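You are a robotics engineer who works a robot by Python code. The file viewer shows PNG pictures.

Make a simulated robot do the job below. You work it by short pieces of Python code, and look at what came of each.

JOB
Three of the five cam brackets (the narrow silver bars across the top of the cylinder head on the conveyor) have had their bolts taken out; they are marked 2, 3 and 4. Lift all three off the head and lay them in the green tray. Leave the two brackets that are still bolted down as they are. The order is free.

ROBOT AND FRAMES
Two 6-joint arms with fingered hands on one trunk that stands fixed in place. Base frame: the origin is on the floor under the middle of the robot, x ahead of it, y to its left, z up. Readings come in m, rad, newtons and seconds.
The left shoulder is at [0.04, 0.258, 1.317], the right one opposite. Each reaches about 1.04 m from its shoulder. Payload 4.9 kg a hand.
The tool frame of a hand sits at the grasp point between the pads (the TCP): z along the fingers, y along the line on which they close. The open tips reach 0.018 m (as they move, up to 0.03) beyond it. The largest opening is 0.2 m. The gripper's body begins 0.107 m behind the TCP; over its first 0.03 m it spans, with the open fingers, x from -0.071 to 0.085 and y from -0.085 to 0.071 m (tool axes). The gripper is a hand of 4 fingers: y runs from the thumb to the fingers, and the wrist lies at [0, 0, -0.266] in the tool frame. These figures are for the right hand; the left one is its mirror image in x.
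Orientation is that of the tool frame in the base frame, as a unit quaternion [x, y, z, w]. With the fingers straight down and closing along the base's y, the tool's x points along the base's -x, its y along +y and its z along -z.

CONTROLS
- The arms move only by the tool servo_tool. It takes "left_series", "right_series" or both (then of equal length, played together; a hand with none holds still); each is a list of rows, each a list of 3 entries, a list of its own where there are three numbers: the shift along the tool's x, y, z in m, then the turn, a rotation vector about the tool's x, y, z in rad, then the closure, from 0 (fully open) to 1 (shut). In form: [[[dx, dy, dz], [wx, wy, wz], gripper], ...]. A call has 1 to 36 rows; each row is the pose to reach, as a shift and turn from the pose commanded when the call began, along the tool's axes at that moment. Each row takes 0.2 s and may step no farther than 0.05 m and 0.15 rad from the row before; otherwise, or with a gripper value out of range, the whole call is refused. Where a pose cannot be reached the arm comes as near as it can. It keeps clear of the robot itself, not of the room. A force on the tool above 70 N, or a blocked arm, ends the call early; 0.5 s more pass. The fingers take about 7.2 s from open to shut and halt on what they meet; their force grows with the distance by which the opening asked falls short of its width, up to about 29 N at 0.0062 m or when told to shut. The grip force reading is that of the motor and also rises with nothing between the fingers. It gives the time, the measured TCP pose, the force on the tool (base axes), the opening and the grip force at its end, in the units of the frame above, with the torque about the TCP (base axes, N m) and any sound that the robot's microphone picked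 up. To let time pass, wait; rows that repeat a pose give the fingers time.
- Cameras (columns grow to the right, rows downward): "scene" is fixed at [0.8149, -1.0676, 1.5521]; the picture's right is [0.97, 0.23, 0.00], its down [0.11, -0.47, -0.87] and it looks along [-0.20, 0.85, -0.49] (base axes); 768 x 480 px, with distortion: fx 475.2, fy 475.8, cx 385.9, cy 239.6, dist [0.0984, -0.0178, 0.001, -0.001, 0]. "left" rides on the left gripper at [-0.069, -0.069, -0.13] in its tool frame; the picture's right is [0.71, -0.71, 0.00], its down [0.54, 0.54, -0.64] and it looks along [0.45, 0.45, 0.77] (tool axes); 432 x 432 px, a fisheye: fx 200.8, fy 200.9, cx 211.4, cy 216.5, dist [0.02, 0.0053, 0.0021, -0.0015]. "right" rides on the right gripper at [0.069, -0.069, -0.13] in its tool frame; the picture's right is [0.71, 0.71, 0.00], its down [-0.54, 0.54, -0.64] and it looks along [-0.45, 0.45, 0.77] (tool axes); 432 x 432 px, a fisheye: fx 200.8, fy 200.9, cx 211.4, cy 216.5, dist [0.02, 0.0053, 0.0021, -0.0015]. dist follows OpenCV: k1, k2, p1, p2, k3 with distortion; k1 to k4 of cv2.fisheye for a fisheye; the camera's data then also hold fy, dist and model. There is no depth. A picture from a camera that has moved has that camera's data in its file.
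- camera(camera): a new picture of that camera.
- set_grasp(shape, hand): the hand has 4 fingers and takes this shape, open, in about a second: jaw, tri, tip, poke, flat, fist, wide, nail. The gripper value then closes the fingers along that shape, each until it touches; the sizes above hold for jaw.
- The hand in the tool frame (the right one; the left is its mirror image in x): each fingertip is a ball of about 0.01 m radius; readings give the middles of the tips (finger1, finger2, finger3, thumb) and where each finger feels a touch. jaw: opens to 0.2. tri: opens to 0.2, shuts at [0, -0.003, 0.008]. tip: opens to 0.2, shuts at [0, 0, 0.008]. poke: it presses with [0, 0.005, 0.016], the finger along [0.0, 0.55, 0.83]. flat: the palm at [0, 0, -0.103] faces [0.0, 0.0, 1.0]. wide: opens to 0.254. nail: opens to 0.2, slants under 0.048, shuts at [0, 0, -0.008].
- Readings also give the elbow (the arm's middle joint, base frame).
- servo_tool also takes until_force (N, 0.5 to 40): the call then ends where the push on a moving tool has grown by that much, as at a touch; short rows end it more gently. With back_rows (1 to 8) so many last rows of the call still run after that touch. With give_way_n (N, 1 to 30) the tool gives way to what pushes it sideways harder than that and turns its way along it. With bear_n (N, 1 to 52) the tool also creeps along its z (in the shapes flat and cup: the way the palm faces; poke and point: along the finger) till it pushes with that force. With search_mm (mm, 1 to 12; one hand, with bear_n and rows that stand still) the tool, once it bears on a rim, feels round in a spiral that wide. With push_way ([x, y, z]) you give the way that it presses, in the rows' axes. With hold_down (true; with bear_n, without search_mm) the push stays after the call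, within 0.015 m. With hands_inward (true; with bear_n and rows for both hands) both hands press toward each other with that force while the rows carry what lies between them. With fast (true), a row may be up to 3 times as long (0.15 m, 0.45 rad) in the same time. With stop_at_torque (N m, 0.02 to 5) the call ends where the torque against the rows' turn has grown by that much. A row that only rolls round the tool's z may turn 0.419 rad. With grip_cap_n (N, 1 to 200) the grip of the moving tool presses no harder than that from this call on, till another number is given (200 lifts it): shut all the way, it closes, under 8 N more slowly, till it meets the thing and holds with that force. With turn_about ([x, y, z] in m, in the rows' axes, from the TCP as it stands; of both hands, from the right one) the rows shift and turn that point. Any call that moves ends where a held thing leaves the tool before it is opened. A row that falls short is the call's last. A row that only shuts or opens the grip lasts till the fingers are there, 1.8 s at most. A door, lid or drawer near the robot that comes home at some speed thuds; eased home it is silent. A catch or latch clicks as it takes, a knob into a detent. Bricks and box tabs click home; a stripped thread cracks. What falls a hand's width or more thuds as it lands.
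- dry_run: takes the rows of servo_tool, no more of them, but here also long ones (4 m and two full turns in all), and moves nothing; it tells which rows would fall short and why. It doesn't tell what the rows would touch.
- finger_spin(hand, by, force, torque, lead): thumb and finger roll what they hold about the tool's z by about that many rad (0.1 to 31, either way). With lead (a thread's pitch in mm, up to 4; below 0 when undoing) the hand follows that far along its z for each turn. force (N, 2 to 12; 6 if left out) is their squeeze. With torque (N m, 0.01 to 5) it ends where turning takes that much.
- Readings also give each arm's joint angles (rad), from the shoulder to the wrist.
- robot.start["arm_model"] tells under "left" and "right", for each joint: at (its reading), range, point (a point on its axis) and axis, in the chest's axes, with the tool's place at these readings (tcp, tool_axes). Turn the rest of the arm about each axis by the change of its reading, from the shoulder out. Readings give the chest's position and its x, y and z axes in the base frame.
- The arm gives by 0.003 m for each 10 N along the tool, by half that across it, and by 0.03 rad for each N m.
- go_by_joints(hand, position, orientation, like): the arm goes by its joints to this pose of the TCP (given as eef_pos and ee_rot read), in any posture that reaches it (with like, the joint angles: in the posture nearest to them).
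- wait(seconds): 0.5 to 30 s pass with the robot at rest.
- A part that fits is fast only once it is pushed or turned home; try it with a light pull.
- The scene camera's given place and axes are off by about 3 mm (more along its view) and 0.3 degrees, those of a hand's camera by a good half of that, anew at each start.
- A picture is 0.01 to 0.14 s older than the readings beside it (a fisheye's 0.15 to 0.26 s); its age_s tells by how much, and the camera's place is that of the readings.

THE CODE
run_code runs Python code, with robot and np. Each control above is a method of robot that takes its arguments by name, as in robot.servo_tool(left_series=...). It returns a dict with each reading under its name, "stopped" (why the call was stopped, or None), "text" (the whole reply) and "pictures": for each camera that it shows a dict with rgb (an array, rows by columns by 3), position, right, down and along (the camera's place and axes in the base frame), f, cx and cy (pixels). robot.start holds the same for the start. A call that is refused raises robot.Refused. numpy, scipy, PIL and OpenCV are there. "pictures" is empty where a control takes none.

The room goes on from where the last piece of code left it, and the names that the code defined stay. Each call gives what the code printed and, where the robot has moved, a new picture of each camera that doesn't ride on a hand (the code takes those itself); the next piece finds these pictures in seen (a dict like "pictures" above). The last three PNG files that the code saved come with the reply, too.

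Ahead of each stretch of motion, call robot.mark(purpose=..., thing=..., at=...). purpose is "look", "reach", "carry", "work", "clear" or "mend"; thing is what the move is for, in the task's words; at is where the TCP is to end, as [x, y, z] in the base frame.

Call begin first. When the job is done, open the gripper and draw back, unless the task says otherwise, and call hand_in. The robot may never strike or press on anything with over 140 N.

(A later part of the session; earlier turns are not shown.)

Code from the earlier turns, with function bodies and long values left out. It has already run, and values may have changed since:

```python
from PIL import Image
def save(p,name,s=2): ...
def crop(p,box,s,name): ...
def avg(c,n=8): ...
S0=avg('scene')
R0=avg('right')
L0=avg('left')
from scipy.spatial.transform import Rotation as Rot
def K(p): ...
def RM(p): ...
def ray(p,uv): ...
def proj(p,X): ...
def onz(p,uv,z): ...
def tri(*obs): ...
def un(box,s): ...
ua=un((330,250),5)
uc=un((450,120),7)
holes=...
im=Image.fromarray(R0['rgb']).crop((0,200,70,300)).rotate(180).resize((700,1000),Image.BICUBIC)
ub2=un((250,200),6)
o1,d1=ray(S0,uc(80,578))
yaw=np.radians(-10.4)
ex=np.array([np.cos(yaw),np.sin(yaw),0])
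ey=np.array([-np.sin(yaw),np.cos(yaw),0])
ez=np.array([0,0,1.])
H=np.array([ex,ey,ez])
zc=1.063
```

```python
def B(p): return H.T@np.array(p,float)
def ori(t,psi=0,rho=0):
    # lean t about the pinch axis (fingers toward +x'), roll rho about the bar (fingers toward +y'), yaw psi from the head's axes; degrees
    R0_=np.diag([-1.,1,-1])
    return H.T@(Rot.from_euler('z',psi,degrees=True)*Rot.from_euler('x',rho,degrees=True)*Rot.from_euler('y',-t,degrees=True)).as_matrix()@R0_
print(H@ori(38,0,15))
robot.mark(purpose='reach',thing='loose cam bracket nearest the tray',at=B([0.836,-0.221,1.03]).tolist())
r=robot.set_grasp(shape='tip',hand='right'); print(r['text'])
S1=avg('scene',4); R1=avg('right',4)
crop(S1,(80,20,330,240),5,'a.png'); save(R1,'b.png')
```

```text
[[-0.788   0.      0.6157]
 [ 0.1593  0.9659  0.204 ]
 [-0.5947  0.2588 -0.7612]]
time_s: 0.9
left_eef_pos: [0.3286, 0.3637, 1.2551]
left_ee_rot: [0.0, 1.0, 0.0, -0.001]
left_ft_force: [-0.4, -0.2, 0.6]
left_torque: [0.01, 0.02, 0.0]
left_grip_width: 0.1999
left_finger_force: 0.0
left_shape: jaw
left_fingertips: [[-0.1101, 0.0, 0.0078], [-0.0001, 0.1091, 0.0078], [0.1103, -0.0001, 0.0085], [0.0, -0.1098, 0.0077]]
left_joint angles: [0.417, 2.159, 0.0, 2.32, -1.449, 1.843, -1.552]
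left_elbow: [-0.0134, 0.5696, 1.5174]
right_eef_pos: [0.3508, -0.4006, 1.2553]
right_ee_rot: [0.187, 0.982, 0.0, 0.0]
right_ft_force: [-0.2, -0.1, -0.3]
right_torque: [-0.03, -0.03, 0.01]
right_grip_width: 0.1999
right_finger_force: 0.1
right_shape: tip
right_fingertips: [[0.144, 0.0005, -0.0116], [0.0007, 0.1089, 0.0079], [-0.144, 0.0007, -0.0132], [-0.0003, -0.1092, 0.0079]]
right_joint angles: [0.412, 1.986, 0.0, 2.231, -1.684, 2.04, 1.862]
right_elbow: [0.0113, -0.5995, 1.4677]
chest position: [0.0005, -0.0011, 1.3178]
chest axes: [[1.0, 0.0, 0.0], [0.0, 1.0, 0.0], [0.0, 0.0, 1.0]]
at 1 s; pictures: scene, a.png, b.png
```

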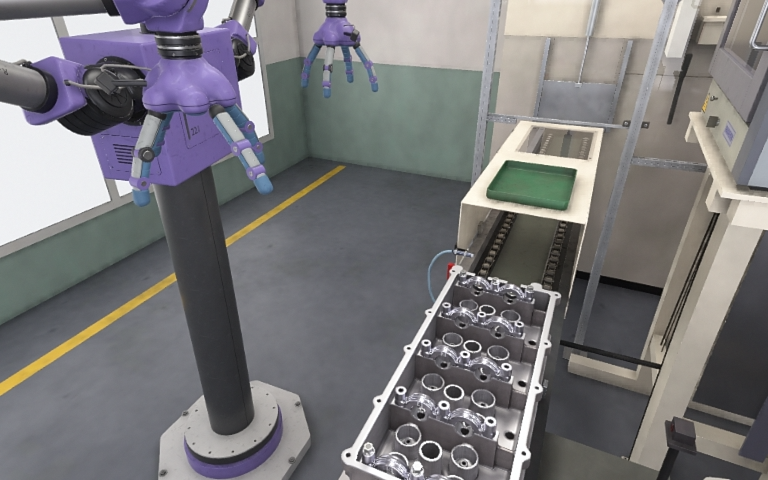

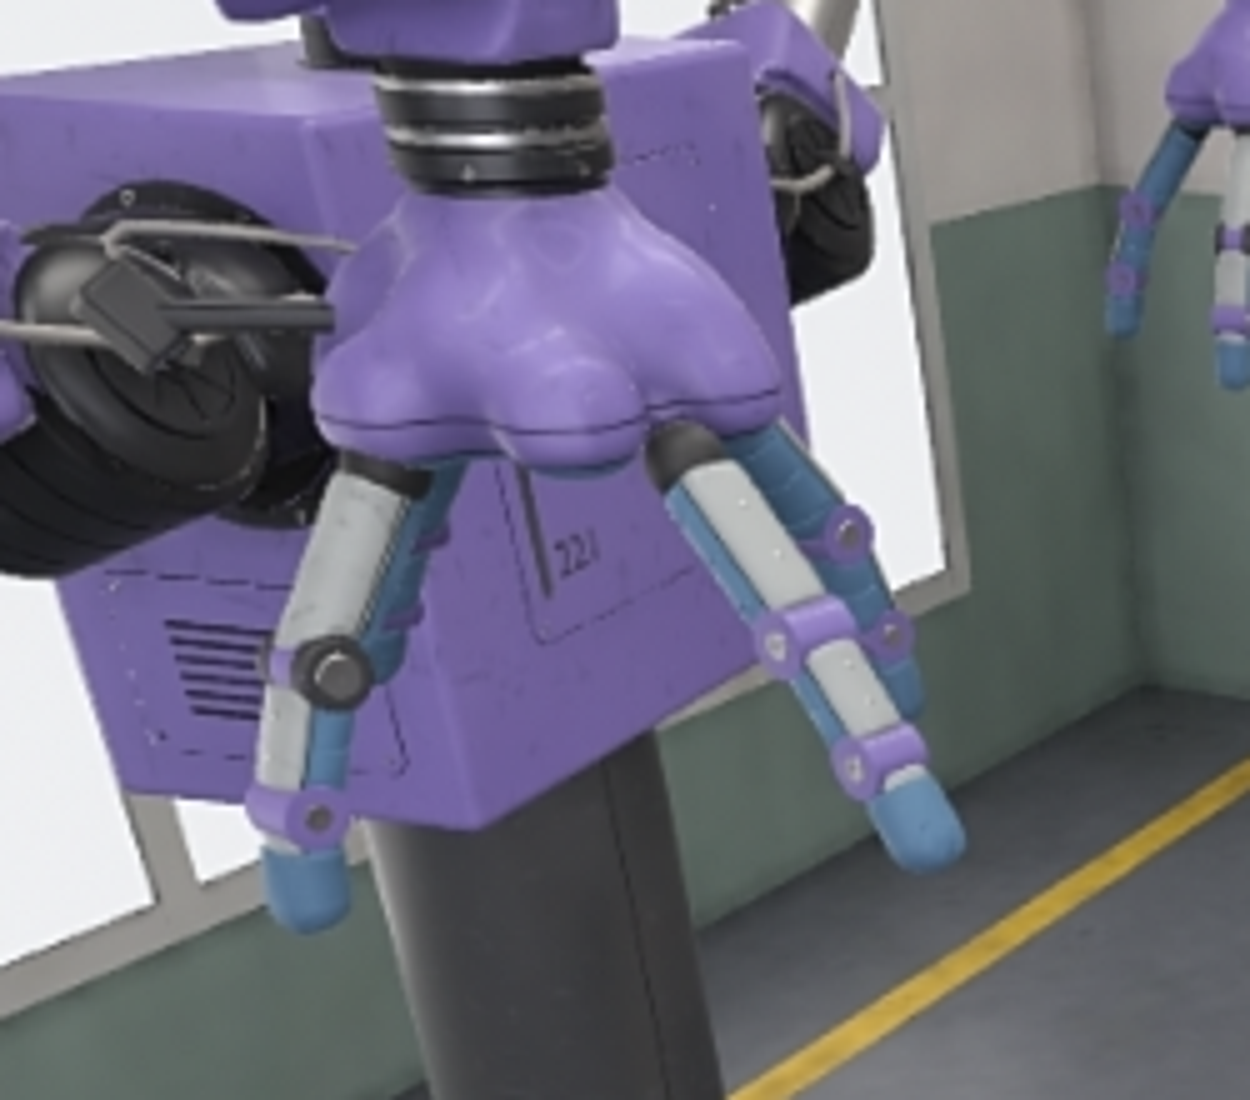

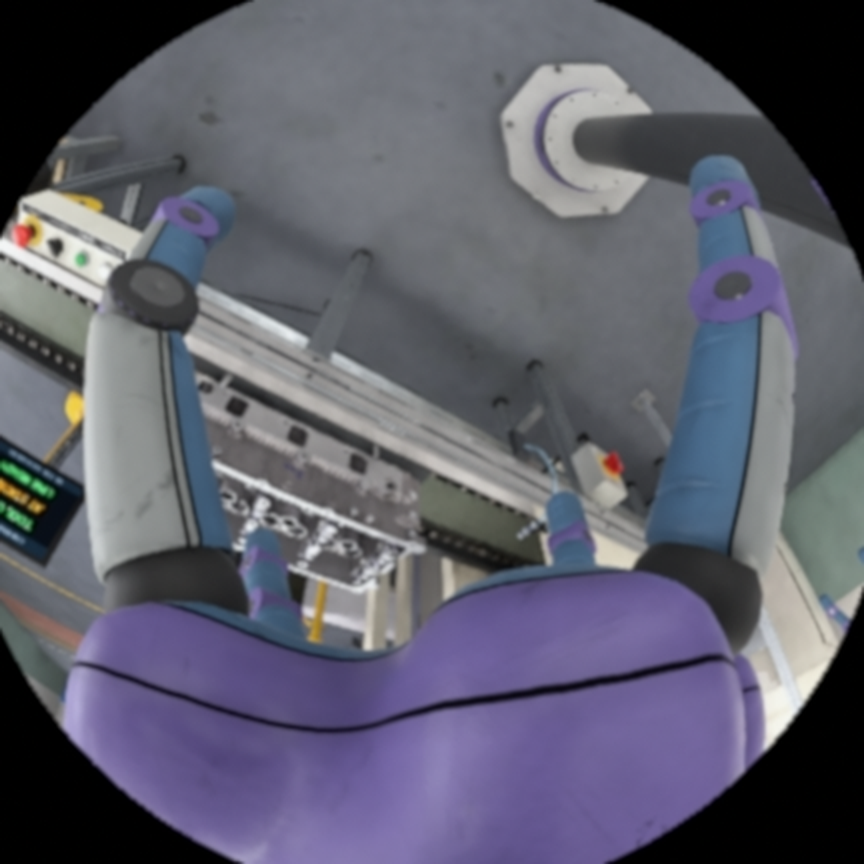

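```python
from scipy.spatial.transform import Slerp
from scipy.ndimage import gaussian_filter1d
PZ=np.array([0,0,0.012])
last=r
def meas(r): return np.array(r['right_eef_pos']),Rot.from_quat(r['right_ee_rot']).as_matrix()
cmd={'p':meas(r)[0],'R':meas(r)[1],'g':0.0}
def tcp(ph,R): return B(ph)-R@PZ
def torows(poses):
    return [[(cmd['R'].T@(p-cmd['p'])).tolist(),Rot.from_matrix(cmd['R'].T@R).as_rotvec().tolist(),float(np.clip(g,0,1))] for p,R,g in poses]
def path(wps,n,blend=0.02,glin=True):
    W=[(cmd['p'],cmd['R'],cmd['g'])]+wps
    d=[max(np.linalg.norm(b[0]-a[0]),0.25*Rot.from_matrix(a[1].T@b[1]).magnitude(),1e-5) for a,b in zip(W,W[1:])]
    s=np.r_[0,np.cumsum(d)];L=s[-1];N=1000;u=np.linspace(0,L,N)
    X=np.array([np.r_[w[0],Rot.from_matrix(cmd['R'].T@w[1]).as_rotvec(),w[2]] for w in W])
    Y=np.array([np.interp(u,s,X[:,k]) for k in range(7)]).T
    if len(W)>2 and blend>0:
        E=np.r_[2*Y[0]-Y[:0:-1],Y,2*Y[-1]-Y[-2::-1]]
        Y=gaussian_filter1d(E,blend/L*N,axis=0)[N-1:2*N-1]
    tt=np.linspace(0,1,1001);v=np.minimum(1,np.minimum(tt,1-tt)/0.3);v=np.sin(v*np.pi/2);c=np.cumsum(v);c/=c[-1]
    out=[]
    for i in range(1,n+1):
        f=np.interp(i/n,tt,c);y=np.array([np.interp(f*L,u,Y[:,k]) for k in range(7)])
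        g=cmd['g']+(W[-1][2]-cmd['g'])*i/n if glin else y[6]
        out.append((y[:3],cmd['R']@Rot.from_rotvec(y[3:6]).as_matrix(),g))
    return out
def rep(r):
    p,R=meas(r);ft=np.array(r['right_fingertips'])
    print('t',r['time_s'],'stopped',r['stopped'])
    print('tcp',H@p,'err',H@(p-cmd['p']),'roterr',H@Rot.from_matrix(R@cmd['R'].T).as_rotvec())
    print('tips(head coords)',*[H@(p+R@f) for f in ft]);print('tips tool',ft[1],ft[3])
    print('F',H@np.array(r['right_ft_force']),'T',H@np.array(r['right_torque']),'w',r['right_grip_width'],'gf',r['right_finger_force'],'q',r['right_joint angles'])
    print([l for l in r['text'].split('\n') if not l.startswith(('left_','chest','time_s','right_ee','right_ft','right_torque','right_grip_w','right_finger_f','right_fingertips','right_joint','right_elbow','right_shape'))])
def run(poses,**kw):
    global last
    r=robot.servo_tool(right_series=torows(poses),**kw);last=r
    if r['stopped'] is None: cmd.update(p=poses[-1][0],R=poses[-1][1],g=poses[-1][2])
    else: cmd.update(p=meas(r)[0],R=meas(r)[1],g=poses[-1][2])
    rep(r);return r
def dry(poses): print(robot.dry_run(right_series=torows(poses))['text'])
SH=np.array([0.0405,-0.2592,1.3178])
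def wd(ph,R): return np.linalg.norm(tcp(ph,R)-0.266*R[:,2]-SH)
for ph,a in [([.82,.33,1.082],(38,10,15)),([.82,.33,1.082],(38,15,12)),([.82,.33,1.082],(38,20,10)),([.82,.285,1.082],(36,15,8)),([.82,.24,1.082],(33,15,0))]:
    R=ori(*a);print(ph,a,wd(ph,R)); dry([(tcp(ph,R),R,0)])
R=ori(38); ps=path([(tcp([.836,-.221,1.10],R),R,0.76)],27); dry(ps)
```

```text
[0.82, 0.33, 1.082] (38, 10, 15) 0.7569432188573202
right hand would fall short: row 1 (row 1: joint 2 at its end (1 is at the shoulder); short by 0.7 m and 0.681 rad; no clear posture reaches the last pose from here)
right fingertips at the last pose, as now bent (base frame): [[0.739, 0.196, 1.015], [0.865, 0.281, 1.114], [0.965, 0.148, 1.186], [0.864, 0.07, 1.057]]
[0.82, 0.33, 1.082] (38, 15, 12) 0.7590327683122862
right hand would fall short: row 1 (row 1: joint 2 at its end (1 is at the shoulder); short by 0.703 m and 0.698 rad; no clear posture reaches the last pose from here)
right fingertips at the last pose, as now bent (base frame): [[0.738, 0.181, 1.014], [0.856, 0.282, 1.108], [0.967, 0.162, 1.188], [0.873, 0.069, 1.063]]
[0.82, 0.33, 1.082] (38, 20, 10) 0.7595385041599915
right hand would fall short: row 1 (row 1: joint 2 at its end (1 is at the shoulder); short by 0.702 m and 0.75 rad; no clear posture reaches the last pose from here)
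right fingertips at the last pose, as now bent (base frame): [[0.738, 0.167, 1.014], [0.847, 0.282, 1.104], [0.967, 0.175, 1.188], [0.883, 0.069, 1.066]]
[0.82, 0.285, 1.082] (36, 15, 8) 0.7433049162787245
right hand would fall short: row 1 (row 1: joint 2 at its end (1 is at the shoulder); short by 0.667 m and 0.681 rad; no clear posture reaches the last pose from here)
right fingertips at the last pose, as now bent (base frame): [[0.728, 0.131, 1.018], [0.848, 0.24, 1.101], [0.962, 0.126, 1.185], [0.865, 0.023, 1.07]]
[0.82, 0.24, 1.082] (33, 15, 0) 0.7387984073829718
right hand would fall short: row 1 (row 1: joint 2 at its end (1 is at the shoulder); short by 0.635 m and 0.646 rad; no clear posture reaches the last pose from here; it does with the tool turned by [0.436, 0.035, 0.279] rad about the base axes)
right fingertips at the last pose, as now bent (base frame): [[0.717, 0.078, 1.024], [0.84, 0.197, 1.086], [0.958, 0.097, 1.181], [0.857, -0.021, 1.086]]
right hand would fall short: row 12, 13, 14, 15, 16, 17, 18, 19, 20, 21, 22, 23, 24, 25, 26, 27 (row 12: joint 2 at its end (1 is at the shoulder); short by 0.012 m and 0.017 rad; another posture of the arm reaches the last pose)
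right fingertips at the last pose, as now bent (base frame): [[0.657, -0.345, 1.031], [0.8, -0.26, 1.104], [0.88, -0.386, 1.208], [0.761, -0.476, 1.104]]
at 1 s; pictures: scene
```

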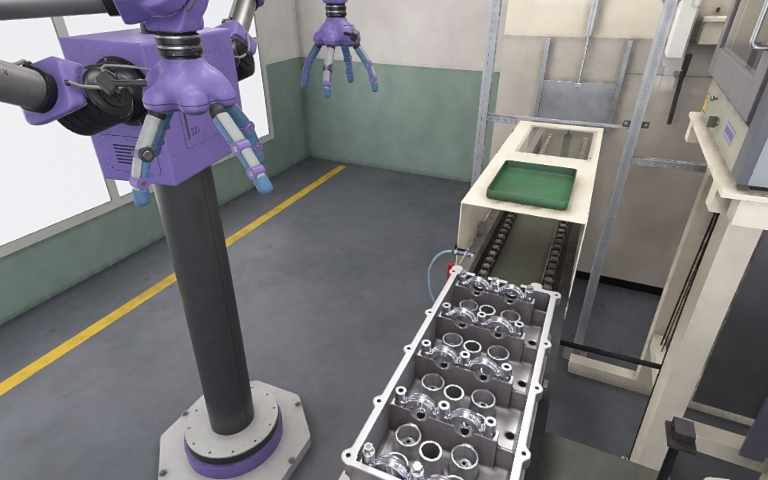

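```python
from scipy.optimize import least_squares
AM=robot.start['arm_model'];CH=np.array([0.0,-0.0003,1.3168])
def rod(a,t):
    a=a/np.linalg.norm(a);Kx=np.array([[0,-a[2],a[1]],[a[2],0,-a[0]],[-a[1],a[0],0]]);return np.eye(3)+np.sin(t)*Kx+(1-np.cos(t))*Kx@Kx
def fk(q,h='right',pts=False):
    m=AM[h];R=np.eye(3);t=np.zeros(3);PP=[]
    for i in range(7):
        p=np.array(m['point'][i]);PP.append(R@p+t+CH)
        if i==2: continue
        Ri=rod(np.array(m['axis'][i]),q[i]-m['at'][i]);t=t+R@(p-Ri@p);R=R@Ri
    o=(R@np.array(m['tcp'])+t+CH,R@np.array(m['tool_axes']).T)
    return o+(PP,) if pts else o
IDX=[0,1,3,4,5,6]
def full(x): q=np.zeros(7);q[IDX]=x;return q
def ik1(p,R,q0,h='right'):
    rg=np.array(AM[h]['range'])[IDX]
    def f(x):
        a,b=fk(full(x),h);return np.r_[a-p,0.3*Rot.from_matrix(b@R.T).as_rotvec()]
    s=least_squares(f,np.clip(np.array(q0)[IDX],rg[:,0]+1e-4,rg[:,1]-1e-4),bounds=(rg[:,0],rg[:,1]),max_nfev=60);return full(s.x),np.linalg.norm(s.fun)
def ikall(p,R,h='right',n=25):
    rg=np.array(AM[h]['range']);rs=np.random.RandomState(0);out=[];best=(None,9)
    for i in range(n):
        q,e=ik1(p,R,rs.uniform(rg[:,0],rg[:,1]),h)
        if e<best[1]:best=(q,e)
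        if e<1e-3 and not any(np.abs(q-o).max()<.05 for o in out): out.append(q)
    return out if out else [best]
print(fk(last['right_joint angles']))
for ph,a in [([.836,-.221,1.10],(38,)),([.836,-.221,1.02],(38,)),([.836,-.44,1.02],(33,)),([.876,-.221,1.02],(15,)),([.82,.33,1.082],(38,15,12)),([.82,.24,1.082],(33,15,0))]:
    R=ori(*a);print(ph,a)
    for s in ikall(tcp(ph,R),R): print('   ',s, fk(s,pts=True)[2][3] if not isinstance(s,tuple) else '')
```

```text
(array([ 0.3515, -0.4002,  1.2554]), array([[-0.9302,  0.3672,  0.0007],
       [ 0.3672,  0.9302,  0.0005],
       [-0.0004,  0.0008, -1.    ]]))
[0.836, -0.221, 1.1] (38,)
    [0.7234 0.2058 0.     1.6193 2.53   2.0809 1.0052] [ 0.3063 -0.3346  1.0647]
    [ 0.7234  0.2058  0.      1.6193  0.8008 -2.0808 -0.7239] [ 0.3063 -0.3346  1.0647]
[0.836, -0.221, 1.02] (38,)
    [0.5961 0.2015 0.     1.5988 2.6368 1.8679 1.1289] [ 0.2723 -0.333   1.0326]
    [ 0.5961  0.2015  0.      1.5989  0.6844 -1.8678 -0.8235] [ 0.2723 -0.333   1.0326]
[0.836, -0.44, 1.02] (33,)
    [ 0.6055  0.6809  0.      1.3994  1.1317 -1.7643 -0.97  ] [ 0.232  -0.4932  1.097 ]
    [-0.835   2.4608  0.      1.3993  2.5696 -0.3464 -1.3762] [ 0.2769 -0.4933  1.4871]
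[0.876, -0.221, 1.02] (15,)
    [1.0467 0.1639 0.     0.9265 2.4788 2.1264 0.9077] [ 0.3751 -0.3192  1.1609]
    [ 1.0467  0.1639  0.      0.9266  0.8019 -2.1263 -0.7691] [ 0.3751 -0.3192  1.1609]
[0.82, 0.33, 1.082] (38, 15, 12)
    (array([ 1.5258, -0.4014,  0.    ,  0.0349,  0.4053, -1.0589, -0.9932]), np.float64(0.06769067104672691)) 
[0.82, 0.24, 1.082] (33, 15, 0)
    (array([ 1.5638, -0.4014,  0.    ,  0.0349,  2.6712,  1.3074,  1.5302]), np.float64(0.04741970069568585))
at 1 s; pictures: none, as the robot has not moved
```

```python
FL=np.diag([-1.,-1,1])
for ph,a in [([.836,-.221,1.15],(42,)),([.836,-.221,1.02],(45,)),([.836,-.44,1.02],(38,)),([.895,.24,1.082],(45,70,-15)),([.858,.24,1.082],(42,68,-3)),([.82,.24,1.082],(38,68,0))]:
    R=ori(*a)@FL;print(ph,a,wd(ph,R))
    for s in ikall(tcp(ph,R),R): print('   ',s, fk(s,pts=True)[2][3] if not isinstance(s,tuple) else '')
    print(robot.dry_run(right_series=torows([(tcp(ph,R),R,0)]))['text'].split('\n')[0][-120:])
q0=np.array(last['right_joint angles'])
for F in (np.eye(3),FL):
  R=ori(42)@F
  for q1 in ikall(tcp([.836,-.221,1.15],R),R):
    print(q1)
    for f in np.linspace(0,1,7):
        p,Rr=fk(q0+(q1-q0)*f);print('    ',p,Rr[:,2],Rr[:,1])
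```

```text
[0.836, -0.221, 1.15] (42,) 0.5653182443822495
    [ 0.7627  0.2102  0.      1.671   0.8148 -2.1137  2.4358] [ 0.3158 -0.3362  1.0756]
    [ 0.7627  0.2102  0.      1.671   2.5064  2.1137 -2.1559] [ 0.3158 -0.3362  1.0756]
int 6 at its end (1 is at the shoulder); short by 0.26 m and 1.78 rad; another posture of the arm reaches the last pose)
[0.836, -0.221, 1.02] (45,) 0.5626210178144574
    [ 0.5057  0.2074  0.      1.6821  0.5882 -1.6949  2.2591] [ 0.2455 -0.3352  1.0132]
    [ 0.5057  0.2074  0.      1.682   2.6991  1.6949 -1.9133] [ 0.2455 -0.3352  1.0132]
t 6 at its end (1 is at the shoulder); short by 0.304 m and 1.885 rad; another posture of the arm reaches the last pose)
[0.836, -0.44, 1.02] (38,) 0.6144462930683382
    [ 0.5191  0.7243  0.      1.4737  1.1059 -1.6207  2.1568] [ 0.2071 -0.5056  1.0903]
    [-0.8085  2.4174  0.      1.4737 -1.0396  0.2142 -1.2327] [ 0.2647 -0.5057  1.4861]
an't take that pose from this posture; short by 0.426 m and 2.618 rad; another posture of the arm reaches the last pose)
[0.895, 0.24, 1.082] (45, 70, -15) 0.7651263496992361
    [ 1.2633 -0.2572  0.      0.4632  0.7217 -1.2303  0.9053] [ 0.3938 -0.1634  1.2388]
t 2 at its end (1 is at the shoulder); short by 0.644 m and 1.501 rad; another posture of the arm reaches the last pose)
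[0.858, 0.24, 1.082] (42, 68, -3) 0.7623419694920905
    [ 1.2609 -0.2586  0.      0.5089  0.8247 -1.4494  1.1566] [ 0.3935 -0.1629  1.238 ]
t 2 at its end (1 is at the shoulder); short by 0.634 m and 1.606 rad; another posture of the arm reaches the last pose)
[0.82, 0.24, 1.082] (38, 68, 0) 0.7459151466823241
    [ 1.1699 -0.2938  0.      0.7052  0.8377 -1.6736  1.3401] [ 0.3816 -0.1503  1.2076]
t 2 at its end (1 is at the shoulder); short by 0.617 m and 1.606 rad; another posture of the arm reaches the last pose)
[0.7627 0.2101 0.     1.6711 2.5063 2.1137 0.9857]
     [ 0.3515 -0.4002  1.2554] [ 0.0007  0.0005 -1.    ] [0.3672 0.9302 0.0008]
     [ 0.2789 -0.2552  1.3508] [-0.3578  0.7113 -0.605 ] [0.1823 0.6886 0.7018]
     [ 0.2192 -0.2945  1.538 ] [-0.7045  0.6822  0.1955] [ 0.2164 -0.0558  0.9747]
     [ 0.2489 -0.5081  1.6224] [-0.7547 -0.0821  0.6509] [ 0.5457 -0.6294  0.5533]
     [ 0.4099 -0.6975  1.5091] [-0.3408 -0.8624  0.3743] [ 0.9012 -0.4132 -0.1315]
     [ 0.6349 -0.6565  1.2918] [ 0.3063 -0.8981 -0.3157] [ 0.8247  0.416  -0.3832]
     [ 0.7745 -0.3668  1.1589] [ 0.6582 -0.1208 -0.7431] [0.1805 0.9836 0.    ]
[ 0.7627  0.2101  0.      1.6711  0.8147 -2.1136 -0.7058]
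     [ 0.3515 -0.4002  1.2554] [ 0.0007  0.0005 -1.    ] [0.3672 0.9302 0.0008]
     [ 0.4786 -0.2798  1.331 ] [ 0.3937  0.6188 -0.6798] [-0.4385  0.7764  0.4528]
     [ 0.5623 -0.2626  1.5156] [0.5862 0.8025 0.1113] [-0.7985  0.549   0.247 ]
     [ 0.6323 -0.4065  1.6251] [0.6878 0.3002 0.6609] [-0.5822  0.772   0.2552]
     [ 0.7218 -0.5522  1.5307] [ 0.8325 -0.3154  0.4555] [-0.0235  0.8013  0.5978]
     [ 0.7884 -0.5285  1.3187] [ 0.8835 -0.4164 -0.2144] [0.4674 0.7533 0.4629]
     [ 0.7745 -0.3668  1.1589] [ 0.6582 -0.1208 -0.7431] [0.1805 0.9836 0.    ]
[ 0.7627  0.2102  0.      1.671   0.8148 -2.1137  2.4358]
     [ 0.3515 -0.4002  1.2554] [ 0.0007  0.0005 -1.    ] [0.3672 0.9302 0.0008]
     [ 0.4786 -0.2798  1.331 ] [ 0.3937  0.6188 -0.6797] [0.0243 0.7322 0.6807]
     [ 0.5623 -0.2626  1.5156] [0.5862 0.8025 0.1113] [-0.2805  0.0721  0.9572]
     [ 0.6323 -0.4065  1.6251] [0.6878 0.3002 0.6609] [-0.4336 -0.5603  0.7058]
     [ 0.7218 -0.5522  1.5307] [ 0.8325 -0.3155  0.4554] [-0.4677 -0.8409  0.2723]
     [ 0.7884 -0.5285  1.3187] [ 0.8835 -0.4165 -0.2145] [-0.4204 -0.9069  0.0292]
     [ 0.7745 -0.3668  1.1589] [ 0.6581 -0.1208 -0.7432] [-0.1805 -0.9836  0.    ]
[ 0.7627  0.2102  0.      1.671   2.5064  2.1137 -2.1559]
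     [ 0.3515 -0.4002  1.2554] [ 0.0007  0.0005 -1.    ] [0.3672 0.9302 0.0008]
     [ 0.2789 -0.2552  1.3508] [-0.3578  0.7113 -0.605 ] [-0.3     0.526   0.7959]
     [ 0.2192 -0.2945  1.538 ] [-0.7045  0.6822  0.1955] [-0.4771 -0.6593  0.5812]
     [ 0.2489 -0.5081  1.6225] [-0.7547 -0.0821  0.6509] [-0.3642 -0.7728 -0.5199]
     [ 0.4099 -0.6976  1.5091] [-0.3408 -0.8624  0.3742] [-0.6827 -0.0466 -0.7293]
     [ 0.6349 -0.6565  1.2918] [ 0.3062 -0.8981 -0.3158] [-0.952  -0.2887 -0.1021]
     [ 0.7745 -0.3668  1.1589] [ 0.6581 -0.1208 -0.7432] [-0.1805 -0.9836  0.    ]
at 1 s; pictures: scene
```

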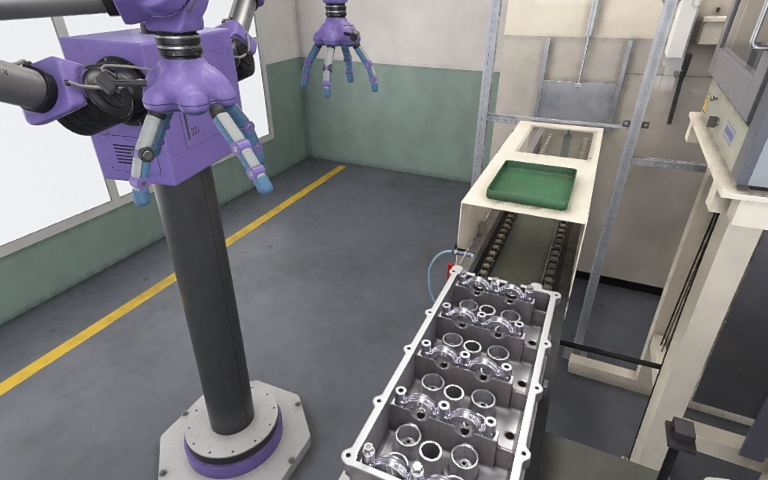

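```python
def O(*a): return ori(*a)@FL
R=O(47);p=tcp([.81,-.221,1.17],R)
q1,e=ik1(p,R,[0.76,0.21,0,1.67,0.8,-2.1,2.43]);print(q1,e)
robot.mark(purpose='reach',thing='loose cam bracket nearest the tray',at=p.tolist())
try:
    r=robot.go_by_joints(hand='right',position=p.tolist(),orientation=Rot.from_matrix(R).as_quat().tolist(),like=q1.tolist());last=r
    cmd.update(p=p,R=R);rep(r)
except robot.Refused as ex_: print(ex_)
```

```text
[ 0.6898  0.2275  0.      1.8274  0.8165 -2.1088  2.4578] 2.625638171911906e-11
it found no way there; nothing moved
at 1 s; pictures: scene
```

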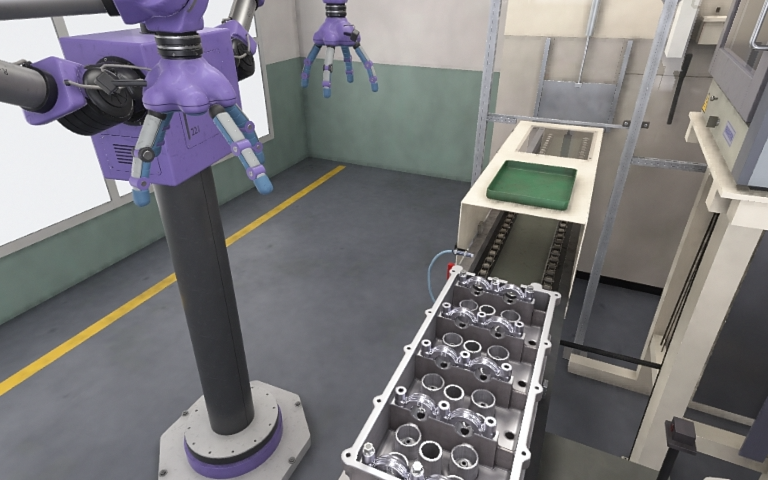

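```python
from scipy.optimize import minimize
Rg=O(45);pg=tcp([.832,-.221,1.09],Rg);qg,e=ik1(pg,Rg,q1);print(qg)
def seg(a,b,n=11): return [fk(a+(b-a)*f) for f in np.linspace(0,1,n)]
def stats(S):
    Pp=np.array([s[0] for s in S]);L=np.linalg.norm(np.diff(Pp,axis=0),axis=1).sum()
    A=sum(np.arccos(np.clip((np.trace(a[1].T@b[1])-1)/2,-1,1)) for a,b in zip(S,S[1:]))
    d=Pp[-1]-Pp[0];t=np.clip((Pp-Pp[0])@d/(d@d),0,1);dev=np.linalg.norm(Pp-Pp[0]-t[:,None]*d,axis=1).max()
    return L,A,dev,min(Pp[0,2],Pp[-1,2])-Pp[:,2].min()
def cost(x):
    q=full(x);a=stats(seg(q0,q));b=stats(seg(q,qg));p=fk(q)[0]
    return a[0]+b[0]+0.15*(a[1]+b[1])+0.15*(np.linalg.norm(q-q0)+np.linalg.norm(qg-q))+200*(max(0,a[2]-.14)**2+max(0,a[3]-.02)**2+max(0,1.27-p[2])**2)
res=[]
for x0 in ([.5,1.1,2,0,-.5,2.2],[0,1.0,2,-.5,-.6,1.5],[.2,.6,2.1,.5,-1,2.]):
    s=minimize(cost,x0,bounds=[(-1,2.8),(-.2,1.15),(.3,2.35),(-2.7,2.7),(-2.6,-.55),(-2.85,2.85)],method='L-BFGS-B',options={'maxiter':40});q=full(s.x);res.append((s.fun,q))
    print(s.fun,q,stats(seg(q0,q)),stats(seg(q,qg)))
qv=min(res,key=lambda a:a[0])[1]
for a,b in((q0,qv),(qv,qg)):
  for f in np.linspace(0,1,6):
    p,Rr,PP=fk(a+(b-a)*f,pts=True);print(p,Rr[:,2],Rr[:,1],'elb',PP[3],'wr',PP[5])
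```

```text
[ 0.6059  0.2163  0.      1.7274  0.6916 -1.8918  2.3417]
2.5232262547613904 [ 0.2871  0.003   0.      1.8348 -1.6198 -0.55    2.6473] (np.float64(0.5636044193751035), np.float64(3.201995080005009), np.float64(0.12375151867167929), np.float64(0.01305764278903676)) (np.float64(0.31175115373280454), np.float64(1.6830251614118015), np.float64(0.10020247568487646), np.float64(0.0))
2.459277901827496 [ 0.3506 -0.2     0.      1.8002 -1.3472 -0.55    2.2935] (np.float64(0.6153288781343662), np.float64(3.414807329174376), np.float64(0.14267350284817948), np.float64(0.011536702990419201)) (np.float64(0.231604644578656), np.float64(1.3733808061276709), np.float64(0.05810916602060658), np.float64(0.0))
2.8785530712747733 [ 0.4717  0.8215  0.      2.35    1.2175 -0.6489  1.9603] (np.float64(0.7141976868395573), np.float64(3.4501606974861057), np.float64(0.158011811326969), np.float64(0.0)) (np.float64(0.5054875968830717), np.float64(1.3944424364515802), np.float64(0.08104545075799303), np.float64(0.0))
[ 0.3515 -0.4002  1.2554] [ 0.0007  0.0005 -1.    ] [0.3672 0.9302 0.0008] elb [ 0.0097 -0.5999  1.4678] wr [ 0.3513 -0.4003  1.5212]
[ 0.4957 -0.3135  1.2532] [ 0.3754  0.4873 -0.7884] [0.0844 0.8291 0.5527] elb [ 0.0734 -0.6314  1.3219] wr [ 0.3959 -0.443   1.4628]
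[ 0.6063 -0.2478  1.3211] [ 0.6028  0.7673 -0.2189] [-0.1819  0.3993  0.8986] elb [ 0.1328 -0.5929  1.176 ] wr [ 0.4461 -0.4517  1.3793]
[ 0.6847 -0.2581  1.389 ] [0.7171 0.5834 0.3812] [-0.38   -0.1312  0.9157] elb [ 0.1773 -0.4913  1.0576] wr [ 0.4941 -0.4131  1.2876]
[ 0.7384 -0.3124  1.3765] [0.7815 0.0453 0.6222] [-0.5122 -0.5228  0.6814] elb [ 0.1994 -0.346   0.9893] wr [ 0.5306 -0.3244  1.2111]
[ 0.7594 -0.3233  1.2718] [ 0.797  -0.4793  0.3675] [-0.6013 -0.6877  0.4069] elb [ 0.1964 -0.1842  0.9846] wr [ 0.5476 -0.1959  1.1741]
[ 0.7594 -0.3233  1.2718] [ 0.797  -0.4793  0.3675] [-0.6013 -0.6877  0.4069] elb [ 0.1964 -0.1842  0.9846] wr [ 0.5476 -0.1959  1.1741]
[ 0.7716 -0.3743  1.235 ] [ 0.8006 -0.5763  0.1641] [-0.5987 -0.758   0.2588] elb [ 0.215  -0.2149  0.9885] wr [ 0.5588 -0.2211  1.1915]
[ 0.785  -0.4001  1.1889] [ 0.8144 -0.574  -0.0849] [-0.5591 -0.8154  0.1504] elb [ 0.2326 -0.2458  0.9958] wr [ 0.5686 -0.2475  1.2114]
[ 0.7926 -0.4017  1.1453] [ 0.813  -0.4771 -0.3338] [-0.4804 -0.8736  0.0784] elb [ 0.2486 -0.2769  1.0062] wr [ 0.5765 -0.2749  1.234 ]
[ 0.7883 -0.3867  1.1136] [ 0.7756 -0.3143 -0.5474] [-0.356  -0.934   0.0319] elb [ 0.2627 -0.3078  1.0197] wr [ 0.5822 -0.3032  1.2591]
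[ 0.7701 -0.366   1.0985] [ 0.6955 -0.1276 -0.7071] [-0.1805 -0.9836  0.    ] elb [ 0.2745 -0.3384  1.0359] wr [ 0.5852 -0.3321  1.2864]
at 1 s; pictures: none, as the robot has not moved
```

```python
s=minimize(cost,[.3,.1,1.8,-1.3,-.7,2.4],bounds=[(-1,2.8),(.1,1.15),(.3,2.35),(-2.7,2.7),(-2.6,-.65),(-2.85,2.85)],method='L-BFGS-B',options={'maxiter':60});qv=full(s.x)
print(s.fun,qv,stats(seg(q0,qv)),stats(seg(qv,qg)))
p,R=fk(qv);print(p,R)
robot.mark(purpose='reach',thing='loose cam bracket nearest the tray',at=pg.tolist())
try:
    r=robot.go_by_joints(hand='right',position=p.tolist(),orientation=Rot.from_matrix(R).as_quat().tolist(),like=qv.tolist());last=r
    cmd.update(p=p,R=Rot.from_matrix(R).as_matrix());rep(r)
    R2=avg('right',4);save(R2,'b.png')
except robot.Refused as ex_: print(ex_)
```

```text
2.528777144500106 [ 0.3302  0.1     0.      1.723  -1.5656 -0.65    2.3281] (np.float64(0.5944894548326102), np.float64(3.119289399868887), np.float64(0.14323070720463768), np.float64(0.007735798615298162)) (np.float64(0.3071726643158337), np.float64(1.759675762236516), np.float64(0.10230777699074466), np.float64(0.0))
[ 0.7436 -0.426   1.2691] [[ 0.215  -0.6872  0.694 ]
 [ 0.83   -0.246  -0.5007]
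 [ 0.5147  0.6836  0.5174]]
it found no way there; nothing moved
at 1 s; pictures: scene
```

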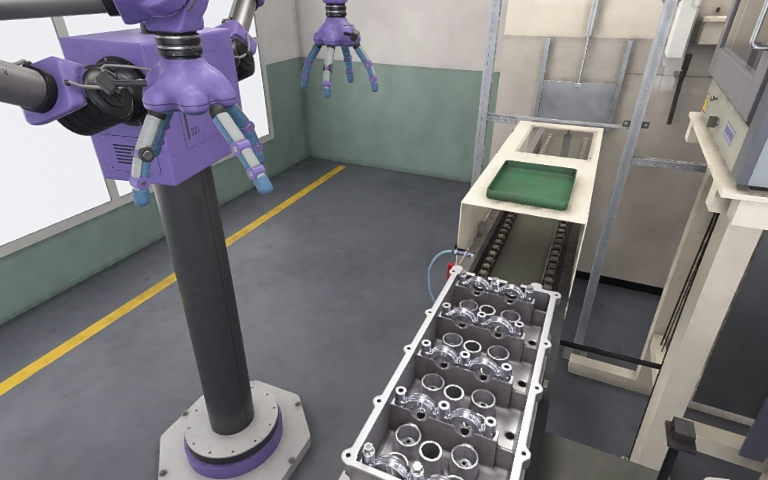

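```python
def jp(a,b,n,g=0): return [fk(a+(b-a)*i/n)+(g,) for i in range(1,n+1)]
dry(jp(q0,qv,36))
dry(jp(q0,qv,26)+jp(qv,qg,10))
dry(jp(q0,qg,36))
print(robot.go_by_joints.__doc__)
```

```text
every row is in reach
right fingertips at the last pose, as now bent (base frame): [[0.767, -0.3, 1.337], [0.675, -0.456, 1.348], [0.705, -0.539, 1.189], [0.825, -0.403, 1.198]]
right hand would fall short: row 20, 21, 22, 23, 24, 25, 26, 27, 28, 29, 30, 31, 32, 33, 34, 35, 36 (row 20: joint 2 at its end (1 is at the shoulder); short by 0.007 m and 0.07 rad; another posture of the arm reaches the last pose)
right fingertips at the last pose, as now bent (base frame): [[0.862, -0.383, 1.209], [0.756, -0.474, 1.093], [0.662, -0.346, 1.006], [0.796, -0.258, 1.093]]
right hand would fall short: row 29, 30, 31, 32, 33, 34, 35, 36 (row 29: joint 2, 4 at its end (1 is at the shoulder); short by 0.038 m and 0.157 rad; another posture of the arm reaches the last pose)
right fingertips at the last pose, as now bent (base frame): [[0.862, -0.383, 1.209], [0.756, -0.474, 1.093], [0.662, -0.346, 1.006], [0.796, -0.258, 1.093]]
None
at 1 s; pictures: scene
```

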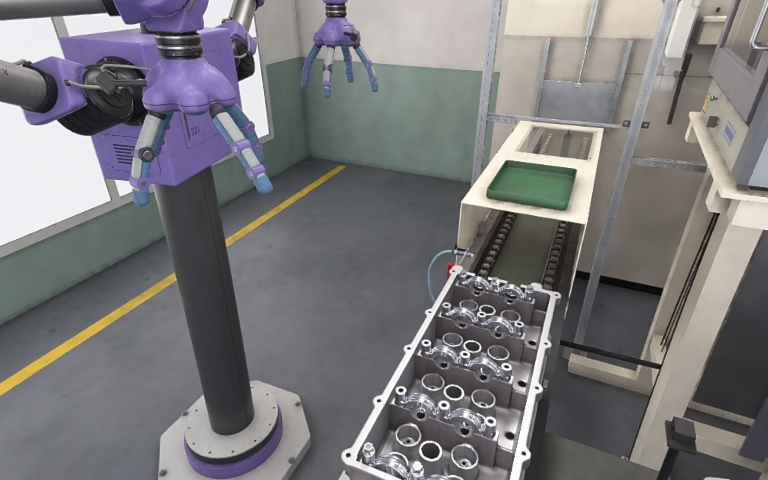

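```python
def stats2(S):
    Pp=np.array([s[0] for s in S]);f=np.linspace(0,1,len(S))
    dev=np.linalg.norm(Pp-(Pp[0]+f[:,None]*(Pp[-1]-Pp[0])),axis=1).max()
    Rs=Rot.from_matrix([s[1] for s in S]);sl=Slerp([0,1],Rs[[0,-1]])(f)
    return dev,(Rs*sl.inv()).magnitude().max()
def cost2(x,dm=.08,am=.6):
    q=full(x);Sa=seg(q0,q,9);Sb=seg(q,qg,9);a=stats(Sa);b=stats(Sb);d,o=stats2(Sa);p=Sa[-1][0]
    return a[0]+b[0]+0.15*(a[1]+b[1])+0.1*(np.linalg.norm(q-q0)+np.linalg.norm(qg-q))+300*(max(0,d-dm)**2+max(0,a[3]-.01)**2+max(0,1.2-p[2])**2+b[3]**2)+5*max(0,o-am)**2
import time;t0=time.time();res=[];rs=np.random.RandomState(1)
bd=np.array([(-1,1.5),(.1,1.2),(1,2.4),(-2.7,2.),(-1.6,-.45),(-1,2.85)])
while time.time()-t0<40:
    s=minimize(cost2,rs.uniform(bd[:,0],bd[:,1]),bounds=bd,method='L-BFGS-B',options={'maxiter':40});q=full(s.x);res.append((s.fun,q))
res.sort(key=lambda a:a[0])
for c,q in res[:8]: print(round(c,2),q,np.array(stats(seg(q0,q))),np.array(stats2(seg(q0,q))),np.array(stats(seg(q,qg))),fk(q)[0])
print('old',stats2(seg(q0,qv)))
```

```text
3.05 [-0.2879  1.2     0.      2.0435 -1.6012 -0.45    2.6234] [0.3933 1.9653 0.072  0.012 ] [0.1289 0.2187] [0.6445 2.7249 0.2478 0.0069] [ 0.6455 -0.3844  1.1981]
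3.05 [-0.2879  1.2     0.      2.0435 -1.6012 -0.45    2.6234] [0.3933 1.9653 0.072  0.012 ] [0.1289 0.2187] [0.6445 2.7249 0.2478 0.0069] [ 0.6455 -0.3844  1.1981]
3.05 [-0.2879  1.2     0.      2.0435 -1.6012 -0.45    2.6234] [0.3933 1.9653 0.072  0.012 ] [0.1289 0.2187] [0.6445 2.7249 0.2478 0.0069] [ 0.6455 -0.3844  1.1981]
3.05 [-0.2879  1.2     0.      2.0435 -1.6012 -0.45    2.6234] [0.3933 1.9653 0.072  0.012 ] [0.1289 0.2187] [0.6445 2.7249 0.2478 0.0069] [ 0.6455 -0.3844  1.1981]
3.05 [-0.2879  1.2     0.      2.0435 -1.6012 -0.45    2.6234] [0.3933 1.9653 0.072  0.012 ] [0.1289 0.2187] [0.6445 2.7249 0.2478 0.0069] [ 0.6455 -0.3844  1.1981]
3.05 [-0.2879  1.2     0.      2.0435 -1.6012 -0.45    2.6234] [0.3933 1.9653 0.072  0.012 ] [0.1289 0.2187] [0.6445 2.7249 0.2478 0.0069] [ 0.6455 -0.3844  1.1981]
3.05 [-0.2879  1.2     0.      2.0435 -1.6012 -0.45    2.6234] [0.3933 1.9653 0.072  0.012 ] [0.1289 0.2187] [0.6445 2.7249 0.2478 0.0069] [ 0.6455 -0.3844  1.1981]
3.05 [-0.2879  1.2     0.      2.0435 -1.6012 -0.45    2.6234] [0.3933 1.9653 0.072  0.012 ] [0.1289 0.2187] [0.6445 2.7249 0.2478 0.0069] [ 0.6455 -0.3844  1.1981]
old (np.float64(0.18923861024551153), np.float64(0.6514585885245558))
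at 1 s; pictures: none, as the robot has not moved
```

```python
qv=res[0][1];pv,Rv=fk(qv);print(pv,Rv[:,2],Rv[:,0])
def track(poses,q,every=2):
    q=np.array(q);mx=0
    for i,(p,R,g) in enumerate(poses):
        qn,e=ik1(p,R,q);mx=max(mx,np.abs(qn-q).max());q=qn
        if i%every==0 or i==len(poses)-1: print(i,q.round(2),round(e,4),'pinch',(H@(p+R@PZ)).round(3),'low finger',(H@(p+R@[-.144,0,-.012])).round(3))
    print('max joint step',mx)
sv=dict(cmd);cmd.update(p=pv,R=Rv)
track(path([(pg,Rg,.76)],28),qv)
cmd.update(sv)
for f in np.linspace(0,1,6):
    p,Rr,PP=fk(q0+(qv-q0)*f,pts=True);print(p,Rr[:,2],Rr[:,1],'elb',PP[3],'wr',PP[5])
```

```text
[ 0.6455 -0.3844  1.1981] [0.9138 0.3019 0.2718] [-0.2204  0.9304 -0.2929]
0 [-0.28  1.19  0.    2.05 -1.59 -0.44  2.61] 0.0 pinch [ 0.715 -0.256  1.201] low finger [ 0.75  -0.393  1.235]
2 [-0.25  1.11  0.    2.06 -1.47 -0.38  2.47] 0.0 pinch [ 0.719 -0.255  1.197] low finger [ 0.752 -0.395  1.223]
4 [-0.2   0.99  0.    2.09 -1.1  -0.32  2.09] 0.0 pinch [ 0.727 -0.253  1.191] low finger [ 0.754 -0.397  1.199]
6 [-0.14  0.83  0.    2.11 -0.54 -0.36  1.57] 0.0 pinch [ 0.737 -0.251  1.182] low finger [ 0.754 -0.395  1.168]
8 [-0.07  0.67  0.    2.13 -0.17 -0.51  1.3 ] 0.0 pinch [ 0.749 -0.249  1.172] low finger [ 0.752 -0.39   1.135]
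10 [ 0.    0.52  0.    2.14  0.01 -0.7   1.25] 0.0 pinch [ 0.76  -0.246  1.162] low finger [ 0.748 -0.379  1.104]
12 [ 0.08  0.39  0.    2.13  0.1  -0.9   1.31] 0.0 pinch [ 0.771 -0.243  1.152] low finger [ 0.742 -0.365  1.076]
14 [ 0.17  0.3   0.    2.1   0.17 -1.1   1.42] 0.0 pinch [ 0.781 -0.24   1.141] low finger [ 0.735 -0.346  1.052]
16 [ 0.26  0.23  0.    2.06  0.23 -1.3   1.57] 0.0 pinch [ 0.792 -0.237  1.131] low finger [ 0.728 -0.324  1.033]
18 [ 0.35  0.2   0.    2.    0.31 -1.48  1.75] 0.0 pinch [ 0.802 -0.233  1.12 ] low finger [ 0.722 -0.3    1.018]
20 [ 0.44  0.19  0.    1.92  0.42 -1.64  1.95] 0.0 pinch [ 0.812 -0.229  1.11 ] low finger [ 0.717 -0.274  1.009]
22 [ 0.52  0.2   0.    1.84  0.54 -1.77  2.13] 0.0 pinch [ 0.821 -0.226  1.101] low finger [ 0.714 -0.25   1.005]
24 [ 0.57  0.21  0.    1.77  0.63 -1.85  2.26] 0.0 pinch [ 0.828 -0.223  1.094] low finger [ 0.713 -0.232  1.004]
26 [ 0.6   0.22  0.    1.73  0.68 -1.89  2.33] 0.0 pinch [ 0.832 -0.221  1.09 ] low finger [ 0.713 -0.222  1.005]
27 [ 0.61  0.22  0.    1.73  0.69 -1.89  2.34] 0.0 pinch [ 0.832 -0.221  1.09 ] low finger [ 0.713 -0.221  1.005]
max joint step 0.28164201657865573
[ 0.3515 -0.4002  1.2554] [ 0.0007  0.0005 -1.    ] [0.3672 0.9302 0.0008] elb [ 0.0097 -0.5999  1.4678] wr [ 0.3513 -0.4003  1.5212]
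[ 0.4664 -0.3711  1.2092] [ 0.2884  0.1864 -0.9392] [0.2506 0.932  0.2619] elb [ 0.046  -0.6192  1.4172] wr [ 0.3898 -0.4206  1.4588]
[ 0.5603 -0.3329  1.1878] [ 0.5399  0.3963 -0.7426] [0.1348 0.8302 0.541 ] elb [ 0.0675 -0.6296  1.3583] wr [ 0.4168 -0.4382  1.3852]
[ 0.626  -0.3144  1.1885] [ 0.7395  0.518  -0.43  ] [0.0058 0.6338 0.7735] elb [ 0.0726 -0.6309  1.2954] wr [ 0.4294 -0.4521  1.3028]
[ 0.657  -0.3324  1.1973] [ 0.8723  0.4844 -0.0666] [-0.1519  0.3979  0.9048] elb [ 0.0607 -0.623   1.2337] wr [ 0.4252 -0.4612  1.215 ]
[ 0.6455 -0.3844  1.1981] [0.9138 0.3019 0.2718] [-0.3413  0.2077  0.9168] elb [ 0.033  -0.6062  1.1778] wr [ 0.4026 -0.4646  1.1258]
at 1 s; pictures: none, as the robot has not moved
```

```python
robot.mark(purpose='reach',thing='loose cam bracket nearest the tray',at=pg.tolist())
try:
    r=robot.go_by_joints(hand='right',position=pv.tolist(),orientation=Rot.from_matrix(Rv).as_quat().tolist(),like=qv.tolist());last=r
    cmd.update(p=pv,R=Rot.from_matrix(Rv).as_matrix());rep(r)
    R2=avg('right',4);save(R2,'b.png')
    dry(path([(pg,Rg,.76)],28))
except robot.Refused as ex_: print(ex_)
```

```text
it found no way there; nothing moved
at 1 s; pictures: scene
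```

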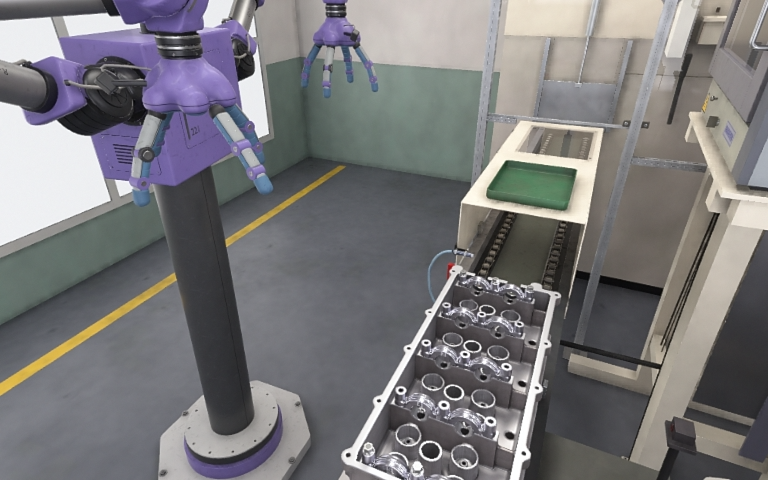

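```python
Rt=O(45,70,-10);pt=tcp([.87,.19,1.17],Rt)
def test(poses):
    t=robot.dry_run(right_series=torows(poses))['text'].split('\n')[0]
    return 'OK' if t.startswith('every') else t[t.find('(')+1:][:60]
def cross(n,bump,qa=q0,qb=None):
    qb=qv if qb is None else qb
    out=[]
    for i in range(1,n+1):
        q=qa+(qb-qa)*i/n;p,R=fk(q);p=p+(cmd['p']-fk(qa)[0])*(1-i/n)
        p[1]-=bump*np.exp(-((q[1]-np.pi/2)/0.15)**2);out.append((p,R,0))
    return out
sv=dict(cmd);cmd.update(p=pv,R=Rv);tail=path([(pg,Rg,0)],10)+[(pt,Rt,0)];cmd.update(sv)
for n in (14,18,24):
    for b in (-.002,0,.002,.004):
        print(n,b,test(cross(n,b)+tail))
```

```text
14 -0.002 OK
14 0 OK
14 0.002 OK
14 0.004 OK
18 -0.002 OK
18 0 OK
18 0.002 OK
18 0.004 row 9: the arm can't take that pose from this posture; short
24 -0.002 OK
24 0 OK
24 0.002 OK
24 0.004 OK
at 1 s; pictures: scene
```

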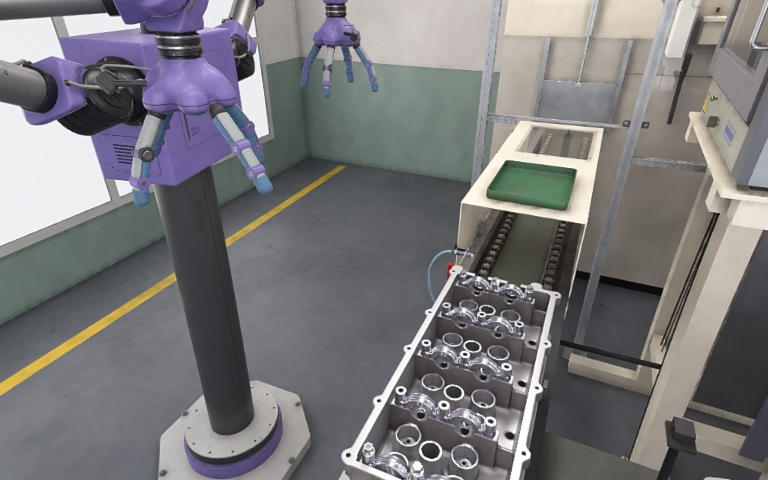

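```python
fs=np.cumsum([.3,.6,.85]+[1]*15+[.7,.35]);fs/=fs[-1]
ps=[]
for i,f in enumerate(fs):
    q=q0+(qv-q0)*f;p,R=fk(q);p=p+(cmd['p']-fk(q0)[0])*(1-f);p[1]-=.001*np.exp(-((q[1]-np.pi/2)/0.15)**2);ps.append((p,Rot.from_matrix(R).as_matrix(),.45*(i+1)/len(fs)))
t_=test(ps+tail);print(t_)
if t_=='OK':
    robot.mark(purpose='reach',thing='loose cam bracket nearest the tray',at=pg.tolist())
    run(ps);print(qv)
    R2=avg('right',4);save(R2,'b.png')
    dry(path([(pg,Rg,.76)],24)+[(pt,Rt,0)])
```

```text
OK
t 5.4 stopped None
tcp [ 0.7044 -0.2603  1.1991] err [0.0001 0.0012 0.001 ] roterr [-0.0007  0.0069  0.004 ]
tips(head coords) [ 0.6362 -0.1391  1.153 ] [ 0.6878 -0.2479  1.2602] [ 0.7504 -0.3936  1.2385] [ 0.7364 -0.2652  1.1417]
tips tool [-0.0004  0.064   0.008 ] [-0.0001 -0.0652  0.0095]
F [-0.4133  1.1442 -0.2   ] T [ 0.0233 -0.0161  0.01  ] w 0.1094 gf 0.0 q [-0.279, 1.196, 0.0, 2.044, -1.6, -0.435, 2.616]
["right joints allow a turn about the tool's z of: [0.349, -5.585]"]
[-0.2879  1.2     0.      2.0435 -1.6012 -0.45    2.6234]
every row is in reach
right fingertips at the last pose, as now bent (base frame): [[0.916, 0.115, 1.29], [0.943, -0.004, 1.184], [0.842, -0.082, 1.086], [0.834, 0.061, 1.161]]
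at 5 s; pictures: scene, b.png
```

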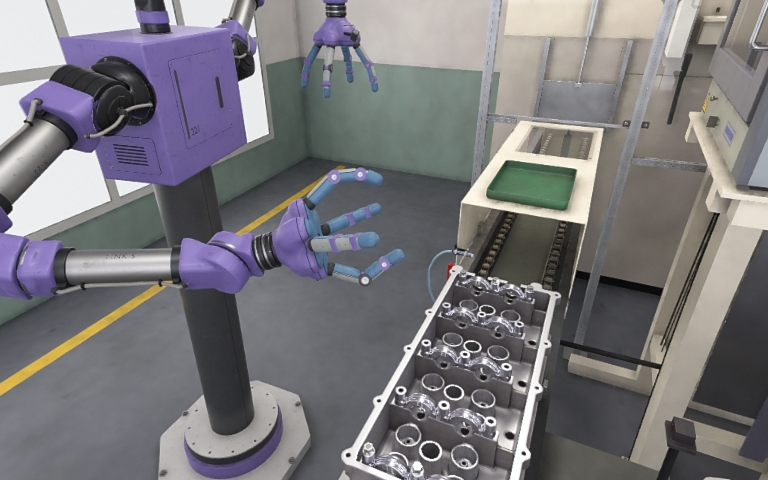

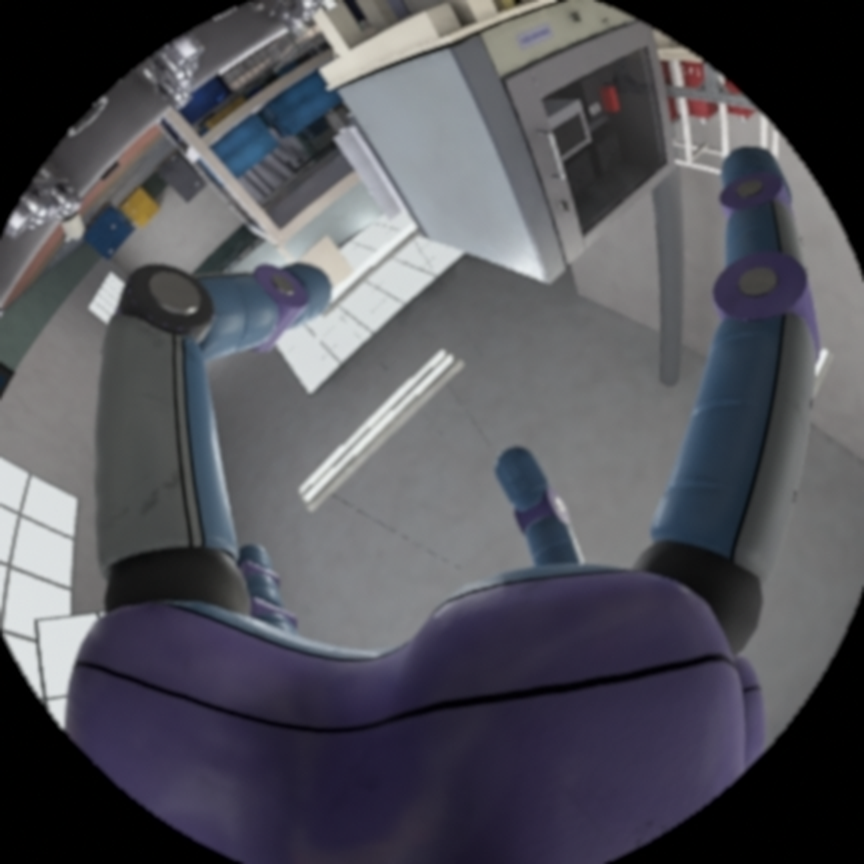

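```python
S2=avg('scene',4);st2=last
PZ=np.array([0,0,0.008])
Rg=O(45);pg=tcp([.832,-.221,1.09],Rg)
run(path([(pg,Rg,.76)],26))
S3=avg('scene',6);R3=avg('right',8);st3=last
save(R3,'b.png',3);crop(S3,(330,170,580,400),5,'a.png')
```

```text
t 11.1 stopped None
tcp [ 0.8262 -0.2214  1.0957] err [-0.0001 -0.0004  0.    ] roterr [-0.0016  0.0018 -0.0034]
tips(head coords) [ 0.9201 -0.2214  1.2082] [ 0.8318 -0.2546  1.09  ] [ 0.7141 -0.2211  1.0028] [ 0.8315 -0.1877  1.0893]
tips tool [0.     0.0332 0.0081] [-0.0008 -0.0337  0.0081]
F [-0.3673  0.3393 -0.6   ] T [-0.0072  0.0393 -0.03  ] w 0.0491 gf 0.1 q [0.607, 0.218, 0.0, 1.714, 0.684, -1.876, 2.334]
["right joints allow a turn about the tool's z of: [0.524, -5.236]"]
at 11 s; pictures: scene, b.png, a.png
```

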